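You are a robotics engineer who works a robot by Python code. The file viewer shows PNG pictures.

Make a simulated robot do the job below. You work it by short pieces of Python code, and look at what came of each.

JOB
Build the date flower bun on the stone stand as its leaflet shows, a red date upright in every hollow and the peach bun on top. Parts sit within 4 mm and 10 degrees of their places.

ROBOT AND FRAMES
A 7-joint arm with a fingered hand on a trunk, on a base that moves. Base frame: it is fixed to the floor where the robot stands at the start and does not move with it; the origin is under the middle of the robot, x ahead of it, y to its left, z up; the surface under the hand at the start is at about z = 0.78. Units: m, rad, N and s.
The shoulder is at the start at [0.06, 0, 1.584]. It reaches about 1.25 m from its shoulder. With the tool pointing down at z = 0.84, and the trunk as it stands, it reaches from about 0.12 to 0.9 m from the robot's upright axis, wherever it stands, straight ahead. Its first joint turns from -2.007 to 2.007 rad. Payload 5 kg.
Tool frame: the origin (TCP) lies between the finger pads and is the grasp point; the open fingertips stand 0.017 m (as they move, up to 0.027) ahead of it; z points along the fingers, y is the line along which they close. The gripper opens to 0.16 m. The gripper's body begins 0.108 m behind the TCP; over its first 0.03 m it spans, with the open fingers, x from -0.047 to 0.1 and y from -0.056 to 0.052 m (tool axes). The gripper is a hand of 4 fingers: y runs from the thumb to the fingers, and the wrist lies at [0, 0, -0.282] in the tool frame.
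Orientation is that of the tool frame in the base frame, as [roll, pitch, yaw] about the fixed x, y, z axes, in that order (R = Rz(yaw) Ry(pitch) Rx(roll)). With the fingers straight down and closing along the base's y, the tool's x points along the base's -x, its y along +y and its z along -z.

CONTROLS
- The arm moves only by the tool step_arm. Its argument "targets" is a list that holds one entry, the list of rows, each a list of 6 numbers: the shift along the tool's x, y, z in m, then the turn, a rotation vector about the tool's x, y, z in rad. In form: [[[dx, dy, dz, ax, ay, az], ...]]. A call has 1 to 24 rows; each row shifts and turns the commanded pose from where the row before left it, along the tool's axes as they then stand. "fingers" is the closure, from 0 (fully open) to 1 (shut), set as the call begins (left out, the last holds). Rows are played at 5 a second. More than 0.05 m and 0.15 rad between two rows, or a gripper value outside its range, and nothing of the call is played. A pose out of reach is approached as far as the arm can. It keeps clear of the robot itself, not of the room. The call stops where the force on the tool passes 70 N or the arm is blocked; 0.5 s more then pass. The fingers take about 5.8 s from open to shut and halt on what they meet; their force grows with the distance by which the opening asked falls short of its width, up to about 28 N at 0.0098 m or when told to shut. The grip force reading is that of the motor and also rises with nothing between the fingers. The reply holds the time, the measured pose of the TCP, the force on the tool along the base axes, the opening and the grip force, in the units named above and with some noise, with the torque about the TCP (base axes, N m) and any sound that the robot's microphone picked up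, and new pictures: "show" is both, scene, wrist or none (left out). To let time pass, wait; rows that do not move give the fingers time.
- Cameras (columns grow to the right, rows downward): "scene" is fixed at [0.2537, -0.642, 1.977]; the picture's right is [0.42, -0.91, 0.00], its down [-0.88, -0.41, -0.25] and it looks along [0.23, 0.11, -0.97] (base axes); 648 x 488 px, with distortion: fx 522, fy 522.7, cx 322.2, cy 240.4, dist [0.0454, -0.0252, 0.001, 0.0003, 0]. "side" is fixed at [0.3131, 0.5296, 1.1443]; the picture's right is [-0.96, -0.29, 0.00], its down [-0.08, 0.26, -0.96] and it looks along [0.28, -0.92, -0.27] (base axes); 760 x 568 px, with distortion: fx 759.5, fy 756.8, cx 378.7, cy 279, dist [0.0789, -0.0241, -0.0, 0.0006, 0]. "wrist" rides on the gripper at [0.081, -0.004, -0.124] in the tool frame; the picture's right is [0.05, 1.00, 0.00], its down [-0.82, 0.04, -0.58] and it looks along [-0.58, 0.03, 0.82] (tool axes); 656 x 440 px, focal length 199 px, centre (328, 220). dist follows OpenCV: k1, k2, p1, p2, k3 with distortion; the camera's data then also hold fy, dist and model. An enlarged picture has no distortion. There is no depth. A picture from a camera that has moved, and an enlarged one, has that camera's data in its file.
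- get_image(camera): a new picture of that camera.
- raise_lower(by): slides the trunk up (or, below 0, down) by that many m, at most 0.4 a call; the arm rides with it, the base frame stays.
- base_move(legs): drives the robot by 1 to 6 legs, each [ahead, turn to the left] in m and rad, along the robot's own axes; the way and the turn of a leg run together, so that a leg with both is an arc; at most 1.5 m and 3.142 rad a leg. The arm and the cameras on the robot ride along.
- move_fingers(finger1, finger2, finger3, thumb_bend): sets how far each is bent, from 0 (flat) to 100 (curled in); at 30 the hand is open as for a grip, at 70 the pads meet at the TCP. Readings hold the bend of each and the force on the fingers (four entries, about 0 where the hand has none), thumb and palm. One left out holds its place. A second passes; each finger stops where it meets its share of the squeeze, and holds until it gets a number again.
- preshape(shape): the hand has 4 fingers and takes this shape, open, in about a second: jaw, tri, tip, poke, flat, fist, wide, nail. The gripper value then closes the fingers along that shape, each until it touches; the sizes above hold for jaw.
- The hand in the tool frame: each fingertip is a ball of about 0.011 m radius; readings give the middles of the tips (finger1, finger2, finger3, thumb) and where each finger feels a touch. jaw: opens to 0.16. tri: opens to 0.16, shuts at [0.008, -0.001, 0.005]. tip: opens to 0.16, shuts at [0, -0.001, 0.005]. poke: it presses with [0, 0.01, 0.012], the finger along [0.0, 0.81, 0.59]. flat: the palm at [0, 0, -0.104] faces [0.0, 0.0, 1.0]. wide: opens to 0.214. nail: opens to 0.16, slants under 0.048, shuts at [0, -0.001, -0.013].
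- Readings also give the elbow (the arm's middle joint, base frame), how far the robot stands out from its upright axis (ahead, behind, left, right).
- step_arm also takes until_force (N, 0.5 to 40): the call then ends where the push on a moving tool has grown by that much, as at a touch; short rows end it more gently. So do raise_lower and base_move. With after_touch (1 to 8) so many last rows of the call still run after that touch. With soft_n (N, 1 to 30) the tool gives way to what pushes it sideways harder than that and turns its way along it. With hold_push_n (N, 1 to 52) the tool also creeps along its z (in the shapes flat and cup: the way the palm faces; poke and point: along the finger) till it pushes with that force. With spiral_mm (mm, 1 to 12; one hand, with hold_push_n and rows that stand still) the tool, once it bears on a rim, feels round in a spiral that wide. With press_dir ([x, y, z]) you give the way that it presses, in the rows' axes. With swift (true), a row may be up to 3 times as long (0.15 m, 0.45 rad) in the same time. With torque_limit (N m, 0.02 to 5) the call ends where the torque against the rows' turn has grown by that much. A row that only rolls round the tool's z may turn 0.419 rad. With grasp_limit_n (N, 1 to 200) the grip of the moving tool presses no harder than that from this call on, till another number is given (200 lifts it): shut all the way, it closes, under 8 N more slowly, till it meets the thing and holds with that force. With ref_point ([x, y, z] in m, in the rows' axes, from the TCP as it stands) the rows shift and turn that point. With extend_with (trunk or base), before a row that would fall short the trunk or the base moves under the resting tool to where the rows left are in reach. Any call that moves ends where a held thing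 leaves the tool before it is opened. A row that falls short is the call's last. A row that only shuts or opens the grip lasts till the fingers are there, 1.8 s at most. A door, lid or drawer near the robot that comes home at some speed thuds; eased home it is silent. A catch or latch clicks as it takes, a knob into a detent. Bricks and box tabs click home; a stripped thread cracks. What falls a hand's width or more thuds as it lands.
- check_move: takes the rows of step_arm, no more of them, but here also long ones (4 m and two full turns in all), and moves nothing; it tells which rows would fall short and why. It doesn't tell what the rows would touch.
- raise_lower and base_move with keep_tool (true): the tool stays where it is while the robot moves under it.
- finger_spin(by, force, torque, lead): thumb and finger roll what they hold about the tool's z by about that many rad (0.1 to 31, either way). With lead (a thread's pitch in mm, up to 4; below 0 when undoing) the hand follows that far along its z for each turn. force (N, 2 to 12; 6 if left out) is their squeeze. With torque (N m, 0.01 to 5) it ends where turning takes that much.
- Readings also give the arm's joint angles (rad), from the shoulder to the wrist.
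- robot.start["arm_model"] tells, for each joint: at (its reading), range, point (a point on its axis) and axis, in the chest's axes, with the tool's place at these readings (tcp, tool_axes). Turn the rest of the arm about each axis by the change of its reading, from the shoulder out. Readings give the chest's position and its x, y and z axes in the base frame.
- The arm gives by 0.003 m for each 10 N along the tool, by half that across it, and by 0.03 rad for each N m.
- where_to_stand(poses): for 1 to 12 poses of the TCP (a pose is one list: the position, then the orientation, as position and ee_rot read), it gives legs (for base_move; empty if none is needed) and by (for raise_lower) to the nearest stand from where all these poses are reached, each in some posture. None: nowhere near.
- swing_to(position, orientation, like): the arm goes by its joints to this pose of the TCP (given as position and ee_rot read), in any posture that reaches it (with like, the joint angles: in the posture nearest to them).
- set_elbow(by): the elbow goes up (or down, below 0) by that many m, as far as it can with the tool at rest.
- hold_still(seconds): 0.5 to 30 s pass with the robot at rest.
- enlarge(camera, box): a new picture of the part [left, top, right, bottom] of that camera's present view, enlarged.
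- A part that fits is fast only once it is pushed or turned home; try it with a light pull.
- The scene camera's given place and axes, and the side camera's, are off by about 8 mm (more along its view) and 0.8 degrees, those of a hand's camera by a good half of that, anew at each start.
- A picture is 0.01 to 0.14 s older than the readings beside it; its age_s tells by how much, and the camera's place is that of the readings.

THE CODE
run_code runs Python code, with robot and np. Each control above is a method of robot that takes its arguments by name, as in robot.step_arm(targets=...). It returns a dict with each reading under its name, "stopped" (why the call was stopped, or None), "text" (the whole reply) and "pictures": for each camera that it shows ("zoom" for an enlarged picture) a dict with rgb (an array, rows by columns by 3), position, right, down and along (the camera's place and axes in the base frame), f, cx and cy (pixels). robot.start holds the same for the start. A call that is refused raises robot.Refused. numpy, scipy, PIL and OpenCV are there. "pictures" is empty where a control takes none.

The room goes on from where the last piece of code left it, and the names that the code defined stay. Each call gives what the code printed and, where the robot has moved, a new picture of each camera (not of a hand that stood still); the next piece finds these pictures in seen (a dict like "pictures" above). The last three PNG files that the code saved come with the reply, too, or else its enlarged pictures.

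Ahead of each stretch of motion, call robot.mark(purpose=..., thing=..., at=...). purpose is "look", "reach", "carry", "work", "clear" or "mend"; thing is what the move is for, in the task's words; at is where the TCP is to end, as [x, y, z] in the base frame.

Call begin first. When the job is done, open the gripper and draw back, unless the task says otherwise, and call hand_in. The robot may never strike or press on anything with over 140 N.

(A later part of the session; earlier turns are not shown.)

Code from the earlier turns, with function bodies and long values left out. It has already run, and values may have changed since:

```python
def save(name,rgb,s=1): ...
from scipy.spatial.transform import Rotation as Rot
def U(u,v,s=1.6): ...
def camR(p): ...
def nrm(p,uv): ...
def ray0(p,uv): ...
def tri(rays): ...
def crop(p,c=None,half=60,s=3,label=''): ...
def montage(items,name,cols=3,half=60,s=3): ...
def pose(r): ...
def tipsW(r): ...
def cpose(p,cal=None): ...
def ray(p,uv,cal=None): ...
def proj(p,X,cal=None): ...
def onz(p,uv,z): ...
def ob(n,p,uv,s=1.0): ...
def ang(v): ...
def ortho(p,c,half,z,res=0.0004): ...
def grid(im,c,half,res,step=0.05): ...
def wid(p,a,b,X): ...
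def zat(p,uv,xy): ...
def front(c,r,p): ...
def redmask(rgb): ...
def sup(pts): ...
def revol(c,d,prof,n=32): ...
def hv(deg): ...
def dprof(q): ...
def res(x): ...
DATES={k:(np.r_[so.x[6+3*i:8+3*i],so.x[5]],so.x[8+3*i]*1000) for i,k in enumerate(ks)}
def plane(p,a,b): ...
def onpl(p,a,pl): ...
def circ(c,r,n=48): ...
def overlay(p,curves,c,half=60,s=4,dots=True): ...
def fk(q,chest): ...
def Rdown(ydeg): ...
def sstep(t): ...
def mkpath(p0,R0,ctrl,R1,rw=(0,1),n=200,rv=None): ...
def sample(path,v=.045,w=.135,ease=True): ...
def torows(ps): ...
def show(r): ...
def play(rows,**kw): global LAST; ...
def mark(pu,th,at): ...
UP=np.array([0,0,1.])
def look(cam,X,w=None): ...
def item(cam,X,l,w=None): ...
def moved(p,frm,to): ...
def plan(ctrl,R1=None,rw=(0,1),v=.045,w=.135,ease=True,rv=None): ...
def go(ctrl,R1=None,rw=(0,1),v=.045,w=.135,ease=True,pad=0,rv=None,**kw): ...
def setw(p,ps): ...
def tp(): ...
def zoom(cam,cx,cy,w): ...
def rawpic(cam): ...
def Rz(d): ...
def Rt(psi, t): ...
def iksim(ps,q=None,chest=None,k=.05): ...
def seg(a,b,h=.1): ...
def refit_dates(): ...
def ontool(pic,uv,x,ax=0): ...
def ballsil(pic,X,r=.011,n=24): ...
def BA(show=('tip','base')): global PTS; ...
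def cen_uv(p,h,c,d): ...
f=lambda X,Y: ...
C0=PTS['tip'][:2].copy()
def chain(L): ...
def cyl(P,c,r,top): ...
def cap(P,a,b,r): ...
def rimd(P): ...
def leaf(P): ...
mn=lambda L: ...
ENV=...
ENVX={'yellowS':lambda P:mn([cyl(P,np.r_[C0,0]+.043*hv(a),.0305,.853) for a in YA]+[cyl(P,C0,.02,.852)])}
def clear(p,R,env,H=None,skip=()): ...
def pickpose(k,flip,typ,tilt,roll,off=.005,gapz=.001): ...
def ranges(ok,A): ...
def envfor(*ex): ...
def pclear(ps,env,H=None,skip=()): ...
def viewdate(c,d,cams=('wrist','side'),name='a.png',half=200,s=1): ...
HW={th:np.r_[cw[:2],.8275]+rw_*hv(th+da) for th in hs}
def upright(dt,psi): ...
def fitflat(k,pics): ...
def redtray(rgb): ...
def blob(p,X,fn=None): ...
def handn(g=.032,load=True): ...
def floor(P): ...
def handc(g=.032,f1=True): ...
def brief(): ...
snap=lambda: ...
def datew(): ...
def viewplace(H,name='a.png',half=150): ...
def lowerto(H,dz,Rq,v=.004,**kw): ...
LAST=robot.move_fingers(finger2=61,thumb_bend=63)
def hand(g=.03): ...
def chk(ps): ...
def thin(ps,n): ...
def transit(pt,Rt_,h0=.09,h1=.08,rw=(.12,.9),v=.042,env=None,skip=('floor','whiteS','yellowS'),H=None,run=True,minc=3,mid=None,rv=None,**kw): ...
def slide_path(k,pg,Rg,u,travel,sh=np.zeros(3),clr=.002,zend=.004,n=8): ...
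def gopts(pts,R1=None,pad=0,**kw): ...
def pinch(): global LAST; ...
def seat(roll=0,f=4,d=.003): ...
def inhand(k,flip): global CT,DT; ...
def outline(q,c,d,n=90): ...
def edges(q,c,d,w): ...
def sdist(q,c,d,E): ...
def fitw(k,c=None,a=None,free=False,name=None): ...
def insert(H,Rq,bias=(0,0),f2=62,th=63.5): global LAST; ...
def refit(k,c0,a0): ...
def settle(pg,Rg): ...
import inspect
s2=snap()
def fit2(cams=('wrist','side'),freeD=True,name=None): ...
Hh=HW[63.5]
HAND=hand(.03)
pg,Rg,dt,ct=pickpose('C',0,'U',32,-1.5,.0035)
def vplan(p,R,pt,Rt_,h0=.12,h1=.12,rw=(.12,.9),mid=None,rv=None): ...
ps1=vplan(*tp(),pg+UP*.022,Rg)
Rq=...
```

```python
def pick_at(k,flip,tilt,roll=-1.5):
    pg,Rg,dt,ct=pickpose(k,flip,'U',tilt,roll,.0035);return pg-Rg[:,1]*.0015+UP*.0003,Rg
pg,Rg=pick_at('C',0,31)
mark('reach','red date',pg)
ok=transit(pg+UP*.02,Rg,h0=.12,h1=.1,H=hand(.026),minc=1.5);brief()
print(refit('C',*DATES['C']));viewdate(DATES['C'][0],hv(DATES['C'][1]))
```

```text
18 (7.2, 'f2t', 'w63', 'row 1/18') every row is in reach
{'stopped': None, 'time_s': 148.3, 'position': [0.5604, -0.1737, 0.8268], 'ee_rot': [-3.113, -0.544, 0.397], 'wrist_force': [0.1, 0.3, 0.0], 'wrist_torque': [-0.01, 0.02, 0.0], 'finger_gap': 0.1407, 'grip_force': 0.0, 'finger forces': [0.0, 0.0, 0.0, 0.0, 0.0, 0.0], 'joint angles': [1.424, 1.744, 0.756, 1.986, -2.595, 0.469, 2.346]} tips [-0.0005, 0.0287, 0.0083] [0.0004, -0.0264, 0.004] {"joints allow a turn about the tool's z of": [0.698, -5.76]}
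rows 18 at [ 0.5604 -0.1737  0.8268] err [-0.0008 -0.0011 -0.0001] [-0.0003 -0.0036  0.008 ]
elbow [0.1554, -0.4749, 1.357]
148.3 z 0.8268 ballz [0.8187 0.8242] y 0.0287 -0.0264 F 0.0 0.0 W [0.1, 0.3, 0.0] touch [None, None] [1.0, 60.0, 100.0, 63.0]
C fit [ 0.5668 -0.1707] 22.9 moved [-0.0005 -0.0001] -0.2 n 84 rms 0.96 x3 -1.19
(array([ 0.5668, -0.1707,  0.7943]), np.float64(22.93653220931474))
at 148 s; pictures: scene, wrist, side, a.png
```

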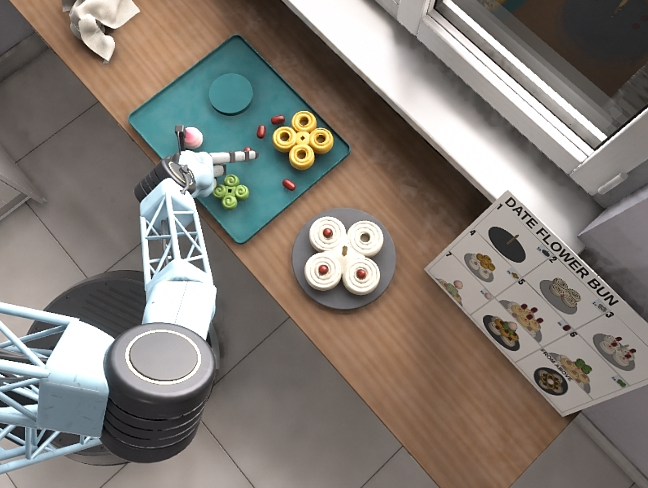

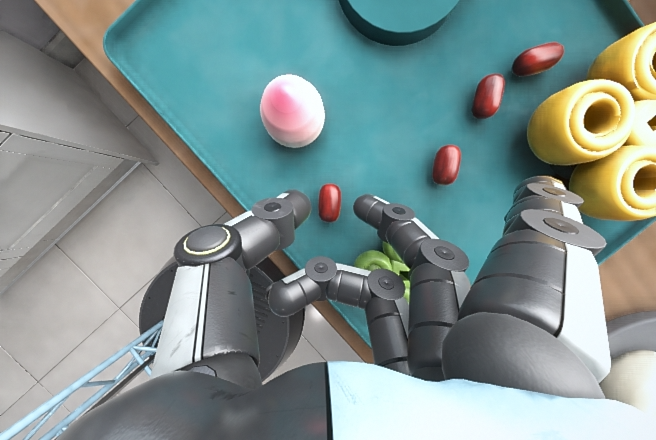

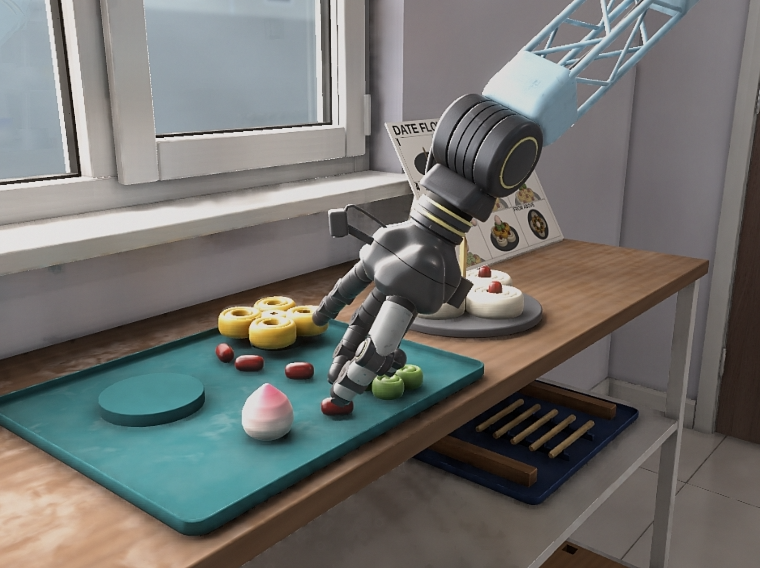

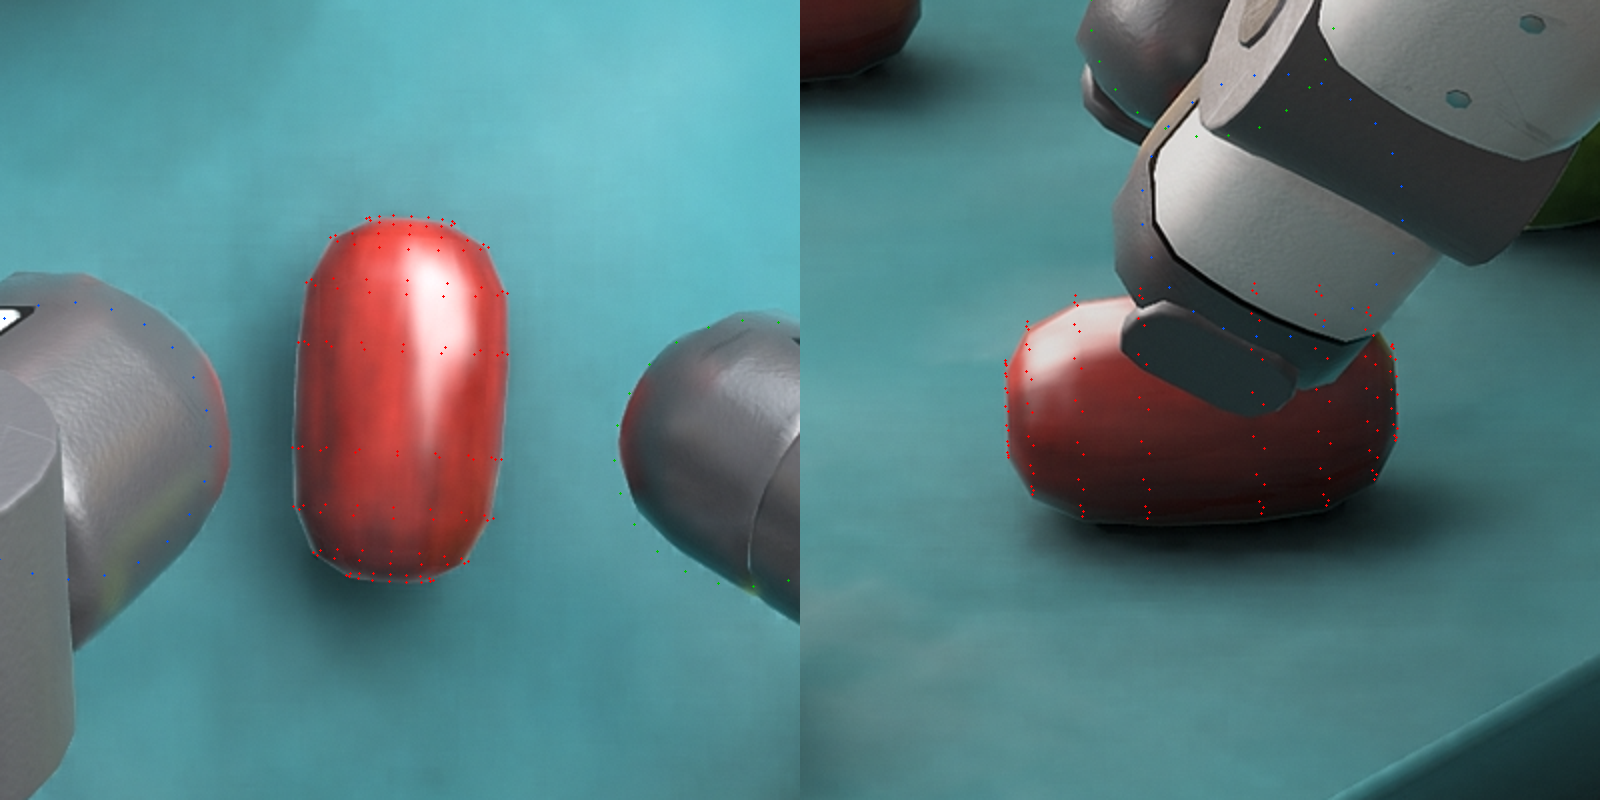

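```python
pg,Rg=pick_at('C',0,31,-.7);pg[2]=.8066;print(pg,clear(pg,Rg,envfor('dC'),hand(.033),('floor',)))
settle(pg,Rg);viewdate(DATES['C'][0],hv(DATES['C'][1]),name='b.png')
p,R=tp()
if np.linalg.norm((p-pg)[:2])<.003 and p[2]<.8075:
    pinch();inhand('C',0);viewdate(*datew())
```

```text
[ 0.5611 -0.1727  0.8066] (0.005327285973542312, 'f2', 'green')
{'stopped': None, 'time_s': 150.0, 'position': [0.5604, -0.1718, 0.8061], 'ee_rot': [-3.129, -0.543, 0.391], 'wrist_force': [2.3, -0.3, 3.9], 'wrist_torque': [-0.12, -0.08, 0.07], 'finger_gap': 0.1407, 'grip_force': 1.2, 'finger forces': [0.0, 3.3, 0.0, 0.0, 0.0, 0.0], 'joint angles': [1.464, 1.819, 0.777, 1.96, -2.592, 0.515, 2.267]} tips [-0.0005, 0.0287, 0.0083] [0.0004, -0.0264, 0.004] {'mean force': [1.15, -0.47, 2.49], 'touch': [None, [-0.0051, 0.0291, 0.0212], None, None], "joints allow a turn about the tool's z of": [0.349, -5.76]}
rows 6 at [ 0.5604 -0.1718  0.8061] err [-0.0007  0.0009 -0.0005] [-0.0006 -0.0024 -0.0028]
150.0 z 0.8061 ballz [0.7984 0.8032] y 0.0287 -0.0264 F 3.3 0.0 W [1.15, -0.47, 2.49] touch [([-0.0051, 0.0291, 0.0212], np.float64(0.785)), None] [1.0, 60.0, 100.0, 63.0]
{'stopped': None, 'time_s': 150.5, 'position': [0.56, -0.1722, 0.8067], 'ee_rot': [-3.126, -0.541, 0.39], 'wrist_force': [0.3, 0.5, -0.4], 'wrist_torque': [0.01, -0.01, 0.02], 'finger_gap': 0.1407, 'grip_force': 0.1, 'finger forces': [0.0, 0.0, 0.0, 0.2, 0.0, 0.0], 'joint angles': [1.464, 1.815, 0.777, 1.96, -2.587, 0.515, 2.267]} tips [-0.0005, 0.0287, 0.0083] [0.0004, -0.0264, 0.004] {"joints allow a turn about the tool's z of": [0.349, -5.76]}
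err [-0.0004 -0.0004 -0.0006]
150.5 z 0.8067 ballz [0.7989 0.8038] y 0.0287 -0.0264 F 0.0 0.0 W [0.3, 0.5, -0.4] touch [None, None] [1.0, 60.0, 100.0, 63.0]
151.8 z 0.8068 ballz [0.7992 0.8039] y 0.0269 -0.0242 F 0.1 0.0 W [-0.08, -0.1, -0.05] touch [None, None] [1.0, 61.0, 100.0, 64.0]
152.3 z 0.8068 ballz [0.7999 0.8034] y 0.0253 -0.0235 F 0.0 0.0 W [0.38, -0.02, 0.13] touch [None, None] [1.0, 62.0, 100.0, 65.0]
152.8 z 0.8068 ballz [0.799  0.8042] y 0.0243 -0.0222 F 0.1 0.1 W [0.06, -0.1, 0.22] touch [None, None] [1.0, 63.0, 100.0, 65.0]
153.3 z 0.8068 ballz [0.8    0.8039] y 0.0224 -0.0205 F 0.0 0.0 W [-0.47, -0.05, -0.26] touch [None, None] [1.0, 63.0, 100.0, 66.0]
153.8 z 0.8069 ballz [0.8    0.8042] y 0.022 -0.0192 F 0.0 0.2 W [-0.28, 0.02, 0.02] touch [None, None] [1.0, 64.0, 100.0, 66.0]
154.3 z 0.8069 ballz [0.7997 0.804 ] y 0.0208 -0.0181 F 0.1 0.5 W [-0.11, 0.21, 0.17] touch [None, ([-0.003, -0.0067, 0.0082], np.float64(0.7984))] [1.0, 64.0, 100.0, 67.0]
154.8 z 0.8071 ballz [0.7999 0.8042] y 0.0208 -0.0164 F 0.5 1.6 W [-0.32, 0.37, 0.46] touch [([-0.0009, 0.012, 0.0096], np.float64(0.7982)), ([-0.0025, -0.0066, 0.0078], np.float64(0.7992))] [1.0, 64.0, 100.0, 68.0]
155.3 z 0.8078 ballz [0.8006 0.8049] y 0.0208 -0.0164 F 0.8 2.4 W [-0.63, 0.55, 1.21] touch [([-0.0013, 0.0121, 0.0104], np.float64(0.798)), ([-0.0023, -0.0067, 0.0092], np.float64(0.7988))] [1.0, 64.0, 100.0, 68.0]
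C fit [ 0.5681 -0.1717] 22.9 moved [ 0.0013 -0.001 ] -0.1 n 51 rms 0.7 x3 -1.09
CT [-0.0005  0.0022  0.016 ] DT [ 0.8572 -0.0003  0.515 ]
at 155 s; pictures: scene, wrist, side, b.png, a.png
```

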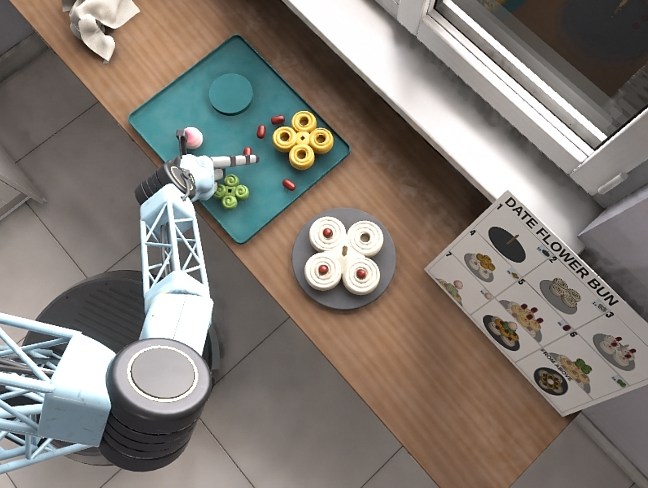

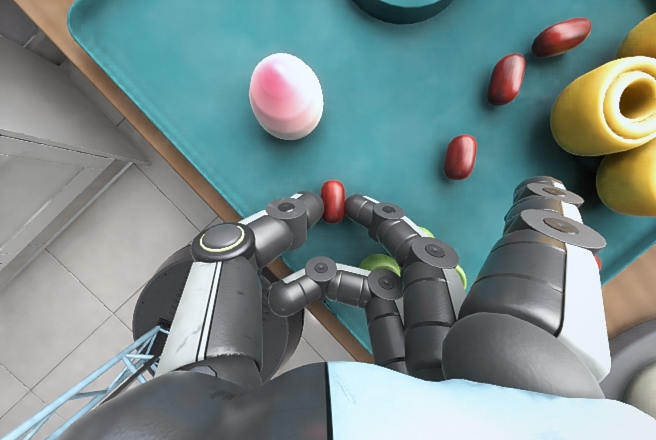

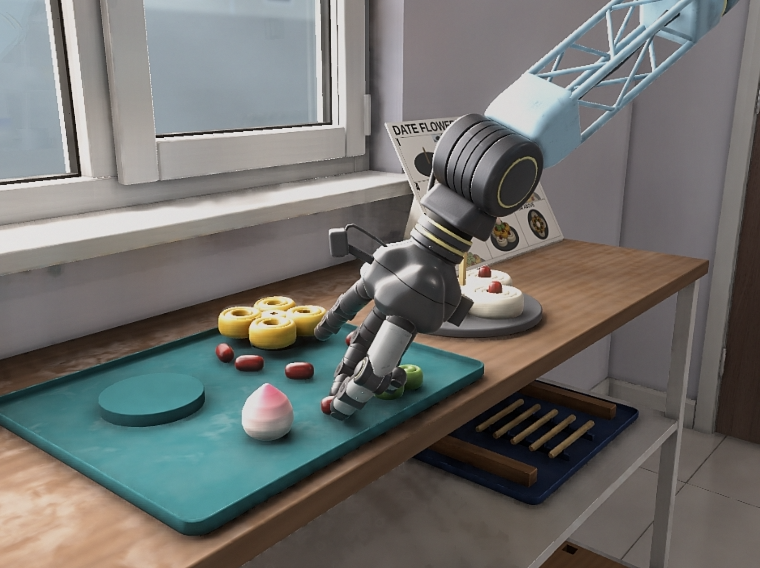

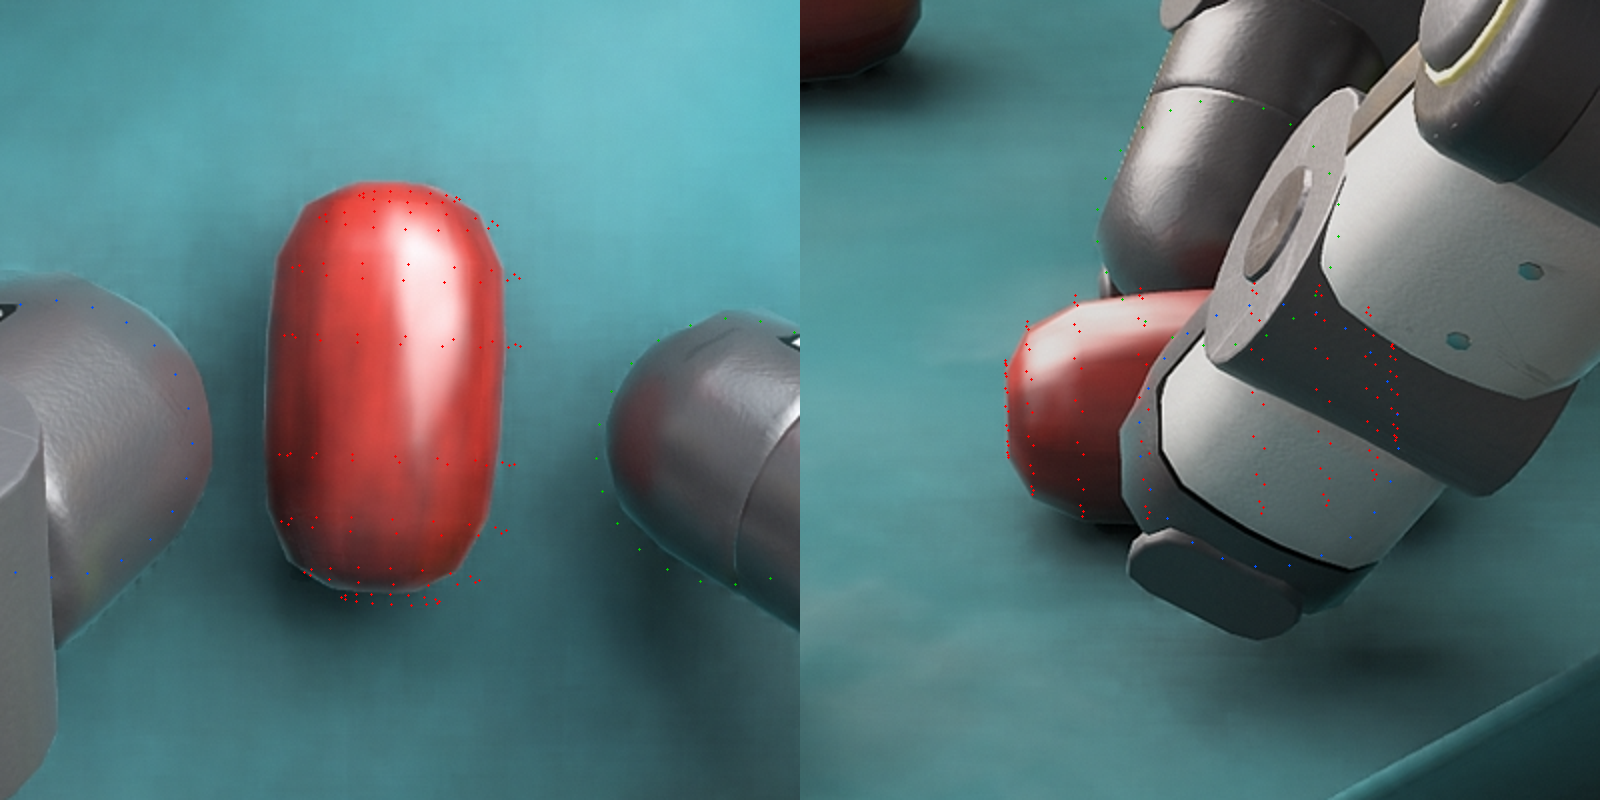

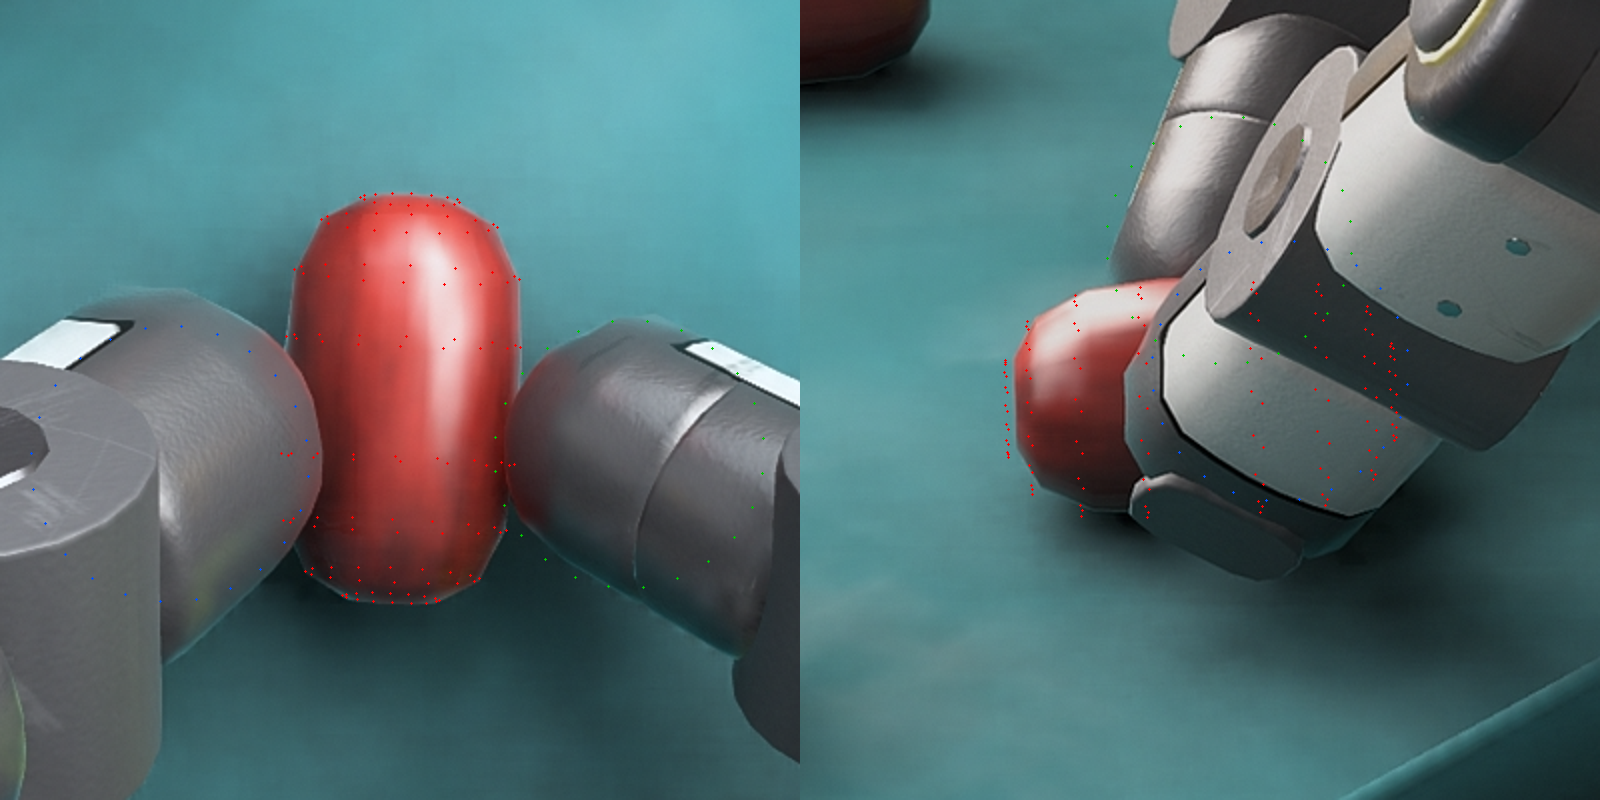

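```python
s0=snap();seat(1,4,.0035);inhand('C',0);s1=snap();save('b.png',np.hstack([s2,s0,s1]))
```

```text
{'stopped': "stopped in row 4: the force on the tool changed by as much as was asked; the commanded pose now lies on the row's line, as far along as the tool got", 'time_s': 156.6, 'position': [0.5608, -0.1717, 0.8055], 'ee_rot': [-3.139, -0.543, 0.396], 'wrist_force': [-0.6, 0.8, 1.3], 'wrist_torque': [0.01, -0.03, 0.0], 'finger_gap': 0.1313, 'grip_force': 1.4, 'finger forces': [0.0, 1.5, 0.0, 0.0, 1.7, 0.1], 'joint angles': [1.47, 1.826, 0.778, 1.963, -2.602, 0.525, 2.265]} tips [0.0005, 0.0218, 0.0079] [-0.0001, -0.0164, 0.0036] {'touch': [None, [-0.0009, 0.0133, 0.01], None, [-0.0023, -0.0069, 0.0082]], "joints allow a turn about the tool's z of": [0.349, -5.585], 'stopped in row 4': "the force on the tool changed by as much as was asked; the commanded pose now lies on the row's line, as far along as the tool got"}
rows 4 at [ 0.5608 -0.1717  0.8055] err [0.0008 0.001  0.0012] [ 0.0058  0.0003 -0.0012]
156.6 z 0.8055 ballz [0.7989 0.8024] y 0.0218 -0.0164 F 1.5 1.7 W [-0.6, 0.8, 1.3] touch [([-0.0009, 0.0133, 0.01], np.float64(0.7964)), ([-0.0023, -0.0069, 0.0082], np.float64(0.7973))] [1.0, 64.0, 100.0, 68.0]
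C fit [ 0.5688 -0.1714] 22.9 moved [ 0.002  -0.0007] -0.0 n 50 rms 0.64 x3 -1.62
CT [0.0004 0.0028 0.0139] DT [ 0.8562 -0.0024  0.5167]
at 157 s; pictures: scene, wrist, side, b.png
```

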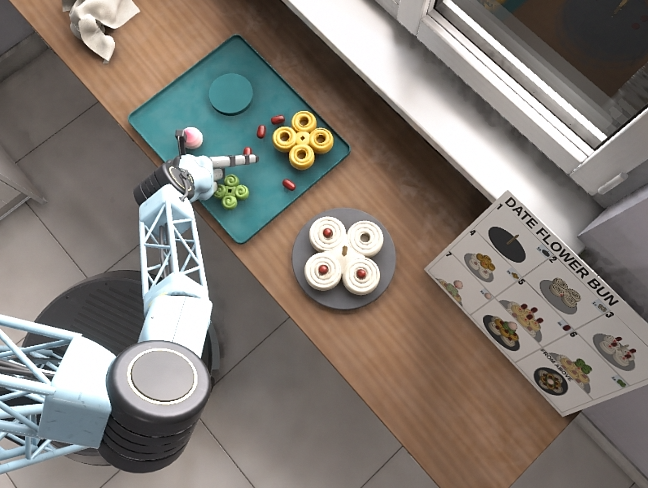

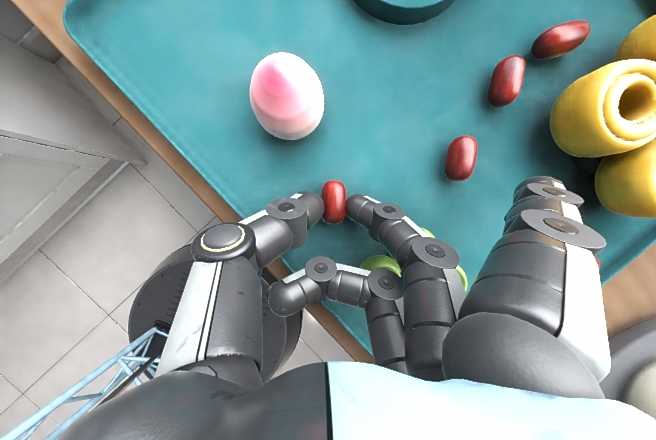

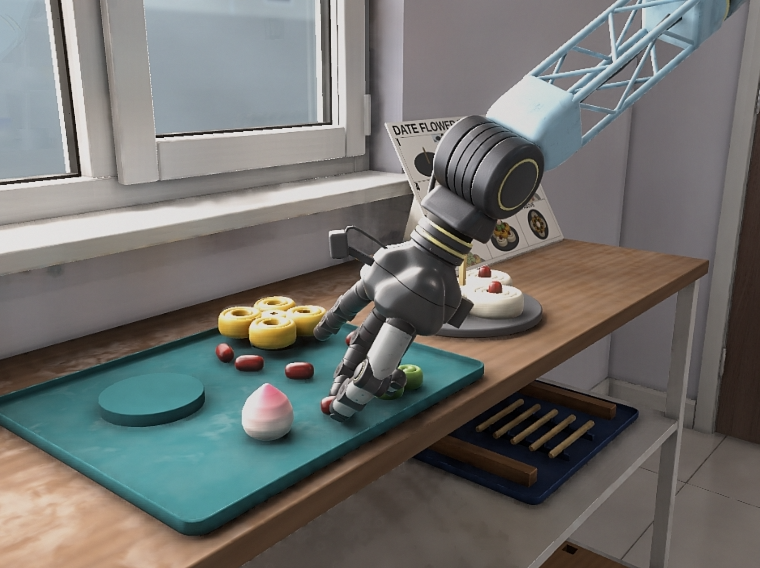

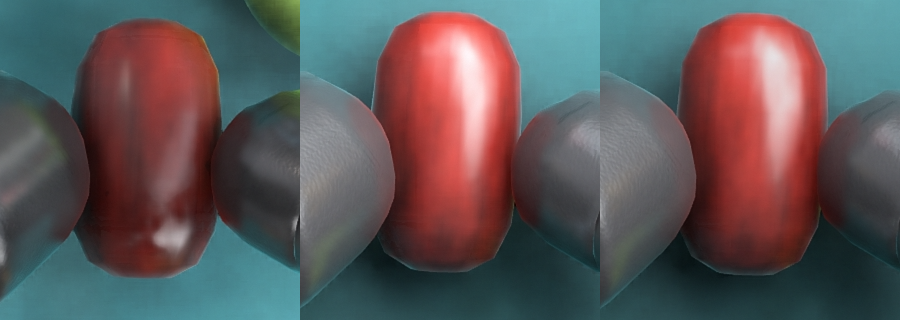

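```python
Hh=HW[-26.5];mark('carry','red date',Hh+UP*.022)
p,R=tp();go([p+UP*.013],v=.004,ease=False);brief();s3=snap()
F=LAST['finger forces']
if min(F[1],F[4])>.5:
    CT,DT=fit2();Rq=upright(DT,55);pq=Hh+UP*.027-Rq@CT
    mark('carry','red date',pq-UP*.014)
    ok=transit(pq,Rq,h0=.12,h1=.15,env=envfor('dC'),H=hand(.017))
    brief();save('b.png',np.hstack([s1,s3,snap()]));viewplace(Hh)
```

```text
{'stopped': None, 'time_s': 157.8, 'position': [0.5604, -0.1729, 0.8183], 'ee_rot': [3.135, -0.543, 0.399], 'wrist_force': [-0.6, -0.5, 0.5], 'wrist_torque': [0.02, -0.02, -0.01], 'finger_gap': 0.1313, 'grip_force': 1.4, 'finger forces': [0.1, 1.2, 0.1, 0.0, 1.2, 0.1], 'joint angles': [1.477, 1.813, 0.791, 1.988, -2.601, 0.546, 2.265]} tips [0.0005, 0.0218, 0.0079] [-0.0001, -0.0164, 0.0036] {'touch': [None, [-0.0008, 0.0131, 0.0104], None, [-0.002, -0.0061, 0.0077]], "joints allow a turn about the tool's z of": [0.349, -5.76]}
rows 4 at [ 0.5604 -0.1729  0.8183] err [-0.0004 -0.0012 -0.0002] [-0.0073 -0.003  -0.0017]
157.8 z 0.8183 ballz [0.8119 0.8151] y 0.0218 -0.0164 F 1.2 1.2 W [-0.6, -0.5, 0.5] touch [([-0.0008, 0.0131, 0.0104], np.float64(0.8091)), ([-0.002, -0.0061, 0.0077], np.float64(0.8106))] [1.0, 64.0, 100.0, 68.0]
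n [61, 18] rms 0.95 shift tool [-0.      0.0001  0.0004] deg [1.386  0.1355]
17 (16.2, 'tht', 'skewer', 'row 15/17') every row is in reach
{'stopped': None, 'time_s': 161.7, 'position': [0.5671, -0.5809, 0.8651], 'ee_rot': [3.139, 1.008, 0.953], 'wrist_force': [0.2, 0.7, -0.5], 'wrist_torque': [0.01, -0.02, 0.02], 'finger_gap': 0.1312, 'grip_force': 1.1, 'finger forces': [0.1, 1.2, 0.0, 0.0, 1.2, 0.1], 'joint angles': [0.744, 1.663, 0.374, 1.025, -1.613, 1.332, 1.058]} tips [0.0005, 0.0218, 0.0079] [-0.0001, -0.0164, 0.0036] {'touch': [None, [-0.0004, 0.0129, 0.0098], None, [-0.0021, -0.0063, 0.0087]], "joints allow a turn about the tool's z of": [1.92, -4.014]}
rows 17 at [ 0.5671 -0.5809  0.8651] err [-0.0002  0.0001  0.0026] [-0.0017  0.0053 -0.0048]
elbow [0.4364, -0.322, 1.3847]
161.7 z 0.8651 ballz [0.8605 0.8632] y 0.0218 -0.0164 F 1.2 1.2 W [0.2, 0.7, -0.5] touch [([-0.0004, 0.0129, 0.0098], np.float64(0.8602)), ([-0.0021, -0.0063, 0.0087], np.float64(0.8622))] [1.0, 64.0, 100.0, 68.0]
date-hollow [-0.0003  0.0001  0.0297] tilt [-0.005 -0.002 -1.   ]
at 162 s; pictures: scene, wrist, side, b.png, a.png
```

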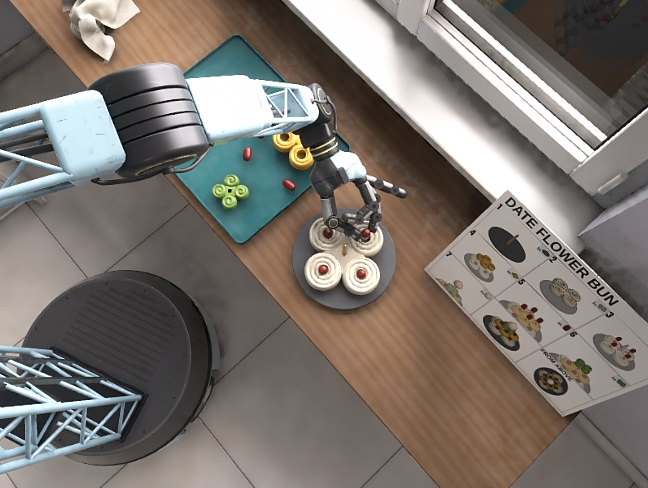

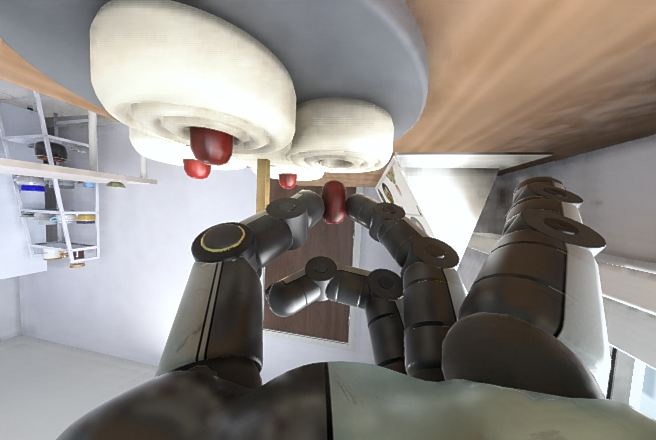

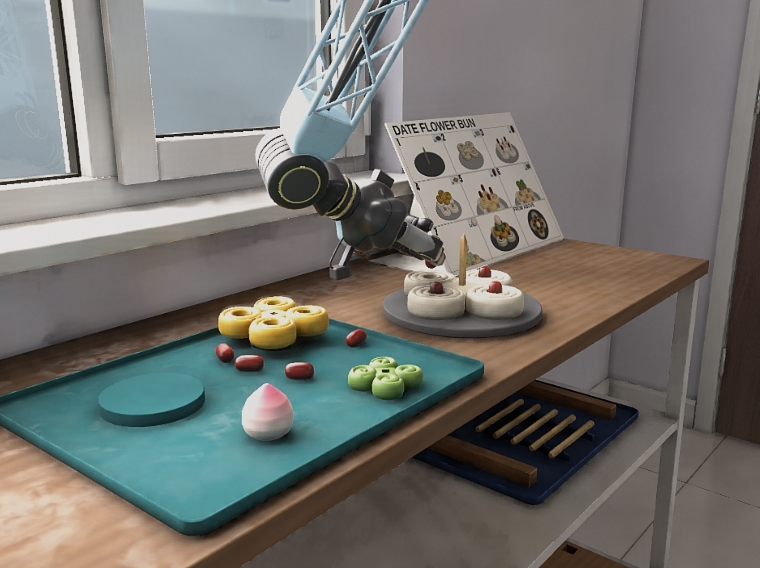

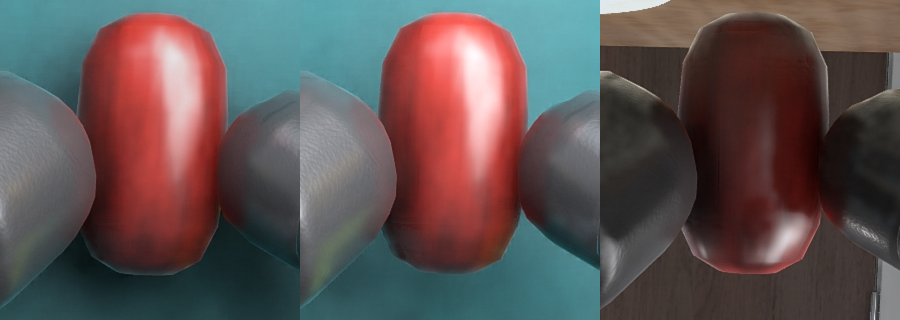

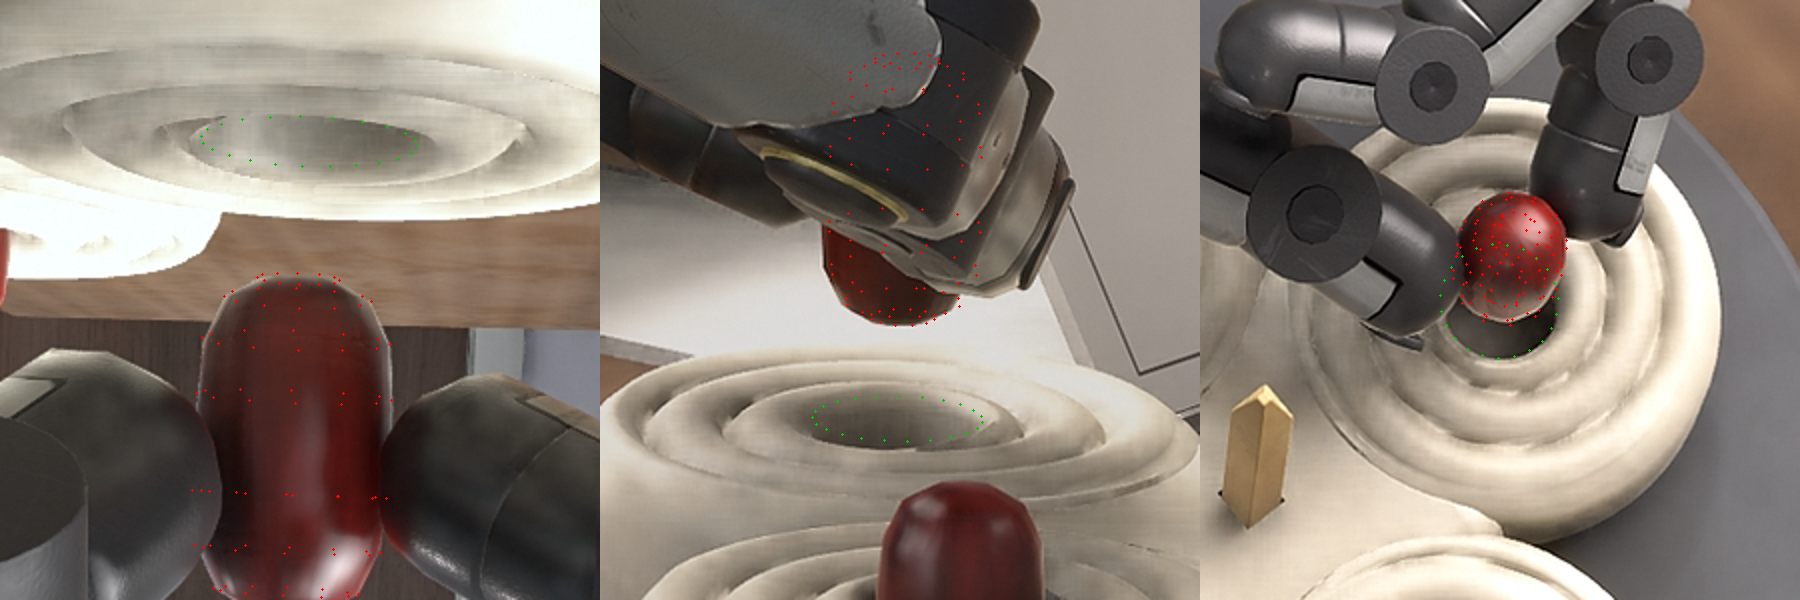

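```python
def hand3(g=.16):
    H=hand(g);H['f1']=np.r_[H['f2'],H['f2t']]+[.03,0,0,0];return H
Y0=PTS['yellow'];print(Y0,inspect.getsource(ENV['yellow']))
def ypose(c,az,zb):
    # pinch line from the thumb (x=0) to the middle of finger 1 and 2 (x=.015) lies along azimuth az
    a=np.degrees(np.arctan2(.015,.1665));R=Rdown(az-a)
    return np.r_[c[:2],zb]-R@[.0077,0.001,.006],R
for az in(22.3,112.3,202.3,292.3):
    p_,R_=ypose(Y0,az,.812);v=R_@[.015,.1665,0]
    print(az,round(np.degrees(np.arctan2(v[1],v[0])),1),p_,clear(p_,R_,envfor('yellow','riserY','dC'),hand3(.16)),clear(p_,R_,{'y':ENV['yellow']},hand3(.16)))
    p_,R_=ypose(C0,az-3.8,.8275+.014)
    print('   place',clear(p_,R_,envfor('yellow'),hand3(.143)),clear(p_,R_,envfor('yellow','whiteS'),hand3(.143)))
q=look('side',Y0-UP*.01,130);X=Y0
ov=[circ(np.r_[Y0[:2]+hv(22.3+90*k)[:2]*.043,z],.03,40) for k in range(4) for z in(.81,)]
save('a.png',overlay(q,ov,X-UP*.01,280,2))
```

```text
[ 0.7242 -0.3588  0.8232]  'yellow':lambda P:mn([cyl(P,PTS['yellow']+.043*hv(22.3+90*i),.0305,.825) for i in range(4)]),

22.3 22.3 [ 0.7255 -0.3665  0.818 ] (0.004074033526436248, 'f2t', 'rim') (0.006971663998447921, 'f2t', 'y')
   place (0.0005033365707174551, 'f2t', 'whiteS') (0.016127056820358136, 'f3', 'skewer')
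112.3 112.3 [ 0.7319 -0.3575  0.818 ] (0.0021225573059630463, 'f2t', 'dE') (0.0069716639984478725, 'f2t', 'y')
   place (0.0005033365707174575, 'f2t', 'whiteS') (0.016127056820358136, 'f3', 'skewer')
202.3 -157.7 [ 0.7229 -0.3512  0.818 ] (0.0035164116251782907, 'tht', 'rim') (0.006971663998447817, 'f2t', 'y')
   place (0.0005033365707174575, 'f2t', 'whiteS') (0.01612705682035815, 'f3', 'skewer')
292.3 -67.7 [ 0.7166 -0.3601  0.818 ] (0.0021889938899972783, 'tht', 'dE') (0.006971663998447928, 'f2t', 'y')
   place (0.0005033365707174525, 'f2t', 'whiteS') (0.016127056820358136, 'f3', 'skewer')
at 162 s; pictures: a.png
```

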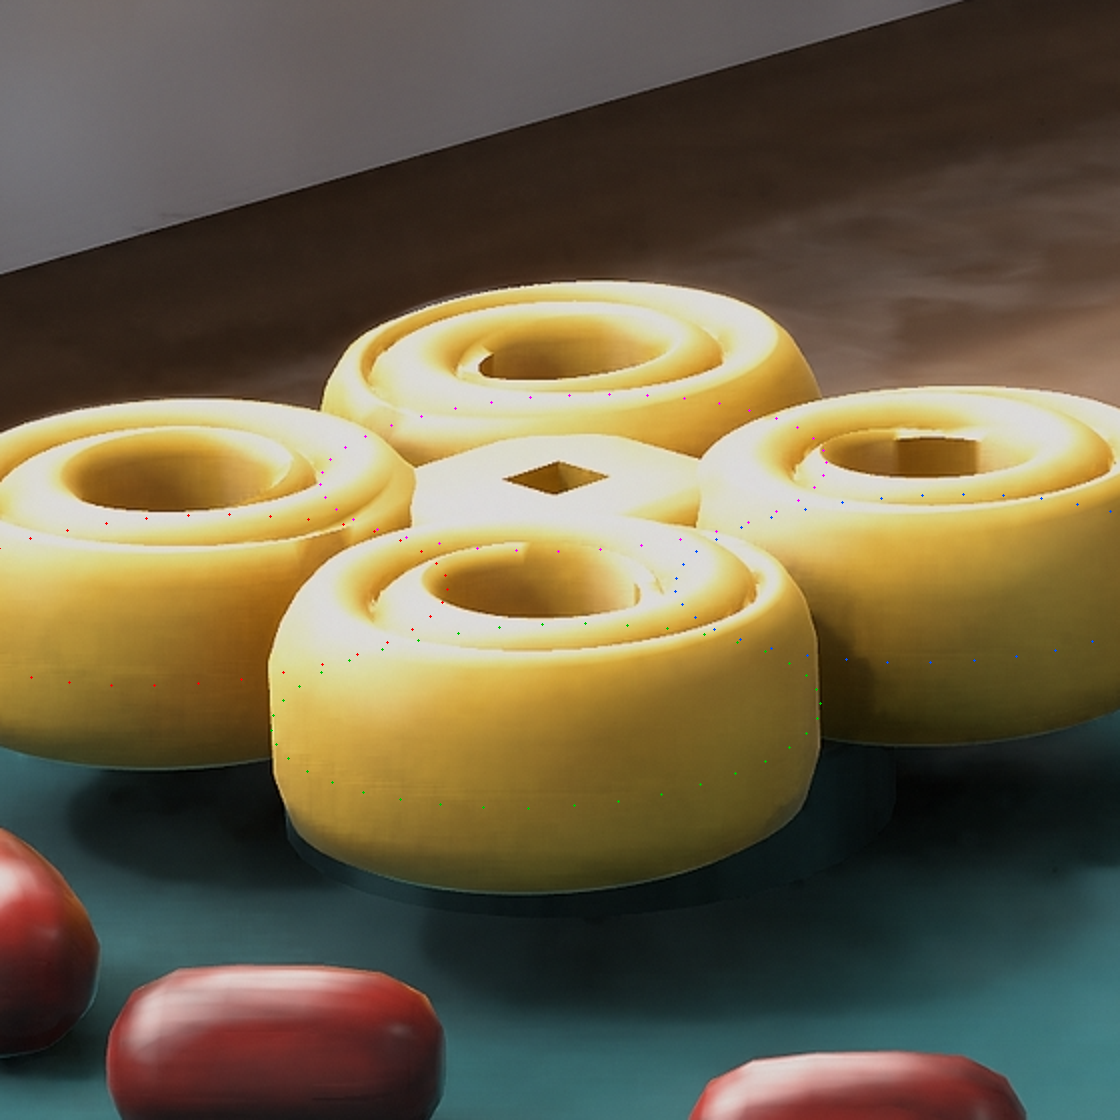

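```python
def insert(H,Rq,bias=(0,0),rel=dict(finger2=62,thumb_bend=63.5)):
    global LAST
    c,d=datew();p,R=tp();e=(c-H)[:2]-bias
    T=tipsW(LAST);dz=max(.0168-(T[3][2]-c[2]),.0148-(T[1][2]-c[2]))
    t=p+np.r_[-.6*e,H[2]+.0185-c[2]]
    gopts([np.r_[t[:2],p[2]+(t[2]-p[2])*s] for s in(.3,.65,.9,1)])
    c,d=datew();p,R=tp();e=(c-H)[:2]-bias;print('mouth',e,c[2]-H[2],'dz',dz)
    if np.linalg.norm(e)>.0025: viewplace(H);return False
    t=p+np.r_[-.7*e,H[2]+dz-c[2]]
    gopts([np.r_[t[:2],p[2]+(t[2]-p[2])*s] for s in(.25,.65,1)]);brief();viewplace(H,'b.png')
    c,d=datew();e=(c-H)[:2]-bias
    if np.linalg.norm(e)>.0018: return False
    mark('clear','red date',tp()[0]+UP*.05)
    LAST=robot.move_fingers(**rel);brief();viewplace(H);return True
print(insert(Hh,Rq,rel=dict(finger1=30,finger2=30,thumb_bend=30)));print(LAST['fingertips'])
```

```text
{'stopped': None, 'time_s': 162.7, 'position': [0.5672, -0.5821, 0.852], 'ee_rot': [3.137, 1.005, 0.951], 'wrist_force': [-0.5, 0.2, 0.0], 'wrist_torque': [-0.05, 0.0, 0.01], 'finger_gap': 0.1312, 'grip_force': 1.0, 'finger forces': [0.1, 1.2, 0.0, 0.1, 1.2, 0.0], 'joint angles': [0.735, 1.691, 0.367, 0.991, -1.611, 1.323, 1.051]} tips [0.0005, 0.0218, 0.0079] [-0.0001, -0.0164, 0.0036] {'touch': [None, [-0.0003, 0.0127, 0.0096], None, [-0.0021, -0.006, 0.0081]], "joints allow a turn about the tool's z of": [1.92, -4.014]}
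err [-0.0001 -0.0011 -0.0019]
mouth [-0.0002 -0.001 ] 0.01652002214329218 dz 0.011460271186833758
{'stopped': None, 'time_s': 163.8, 'position': [0.5678, -0.58, 0.8473], 'ee_rot': [3.134, 1.006, 0.951], 'wrist_force': [0.2, 1.1, 0.0], 'wrist_torque': [0.02, 0.01, -0.02], 'finger_gap': 0.1312, 'grip_force': 1.5, 'finger forces': [0.0, 1.2, 0.0, 0.0, 1.3, 0.1], 'joint angles': [0.731, 1.7, 0.365, 0.979, -1.609, 1.321, 1.051]} tips [0.0005, 0.0218, 0.0079] [-0.0001, -0.0164, 0.0036] {'touch': [None, [-0.0014, 0.0129, 0.0102], None, [-0.0023, -0.006, 0.0081]], "joints allow a turn about the tool's z of": [1.92, -4.014]}
err [0.0004 0.0014 0.0004]
163.8 z 0.8473 ballz [0.8427 0.8454] y 0.0218 -0.0164 F 1.2 1.3 W [0.2, 1.1, 0.0] touch [([-0.0014, 0.0129, 0.0102], np.float64(0.8431)), ([-0.0023, -0.006, 0.0081], np.float64(0.8449))] [1.0, 64.0, 100.0, 68.0]
date-hollow [0.0004 0.001  0.0118] tilt [-0.002 -0.002 -1.   ]
165.1 z 0.8471 ballz [0.8411 0.8434] y 0.0308 -0.0251 F 0.0 0.0 W [0.03, -0.09, 0.08] touch [None, None] [10.0, 58.0, 100.0, 66.0]
date-hollow [0.0004 0.0008 0.0116] tilt [-0.002 -0.002 -1.   ]
True
[[0.0305, 0.1154, -0.0081], [-0.0001, 0.0308, 0.0116], [-0.0303, -0.0257, -0.0519], [0.0001, -0.0251, 0.0066]]
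at 165 s; pictures: scene, wrist, side, b.png, a.png
```

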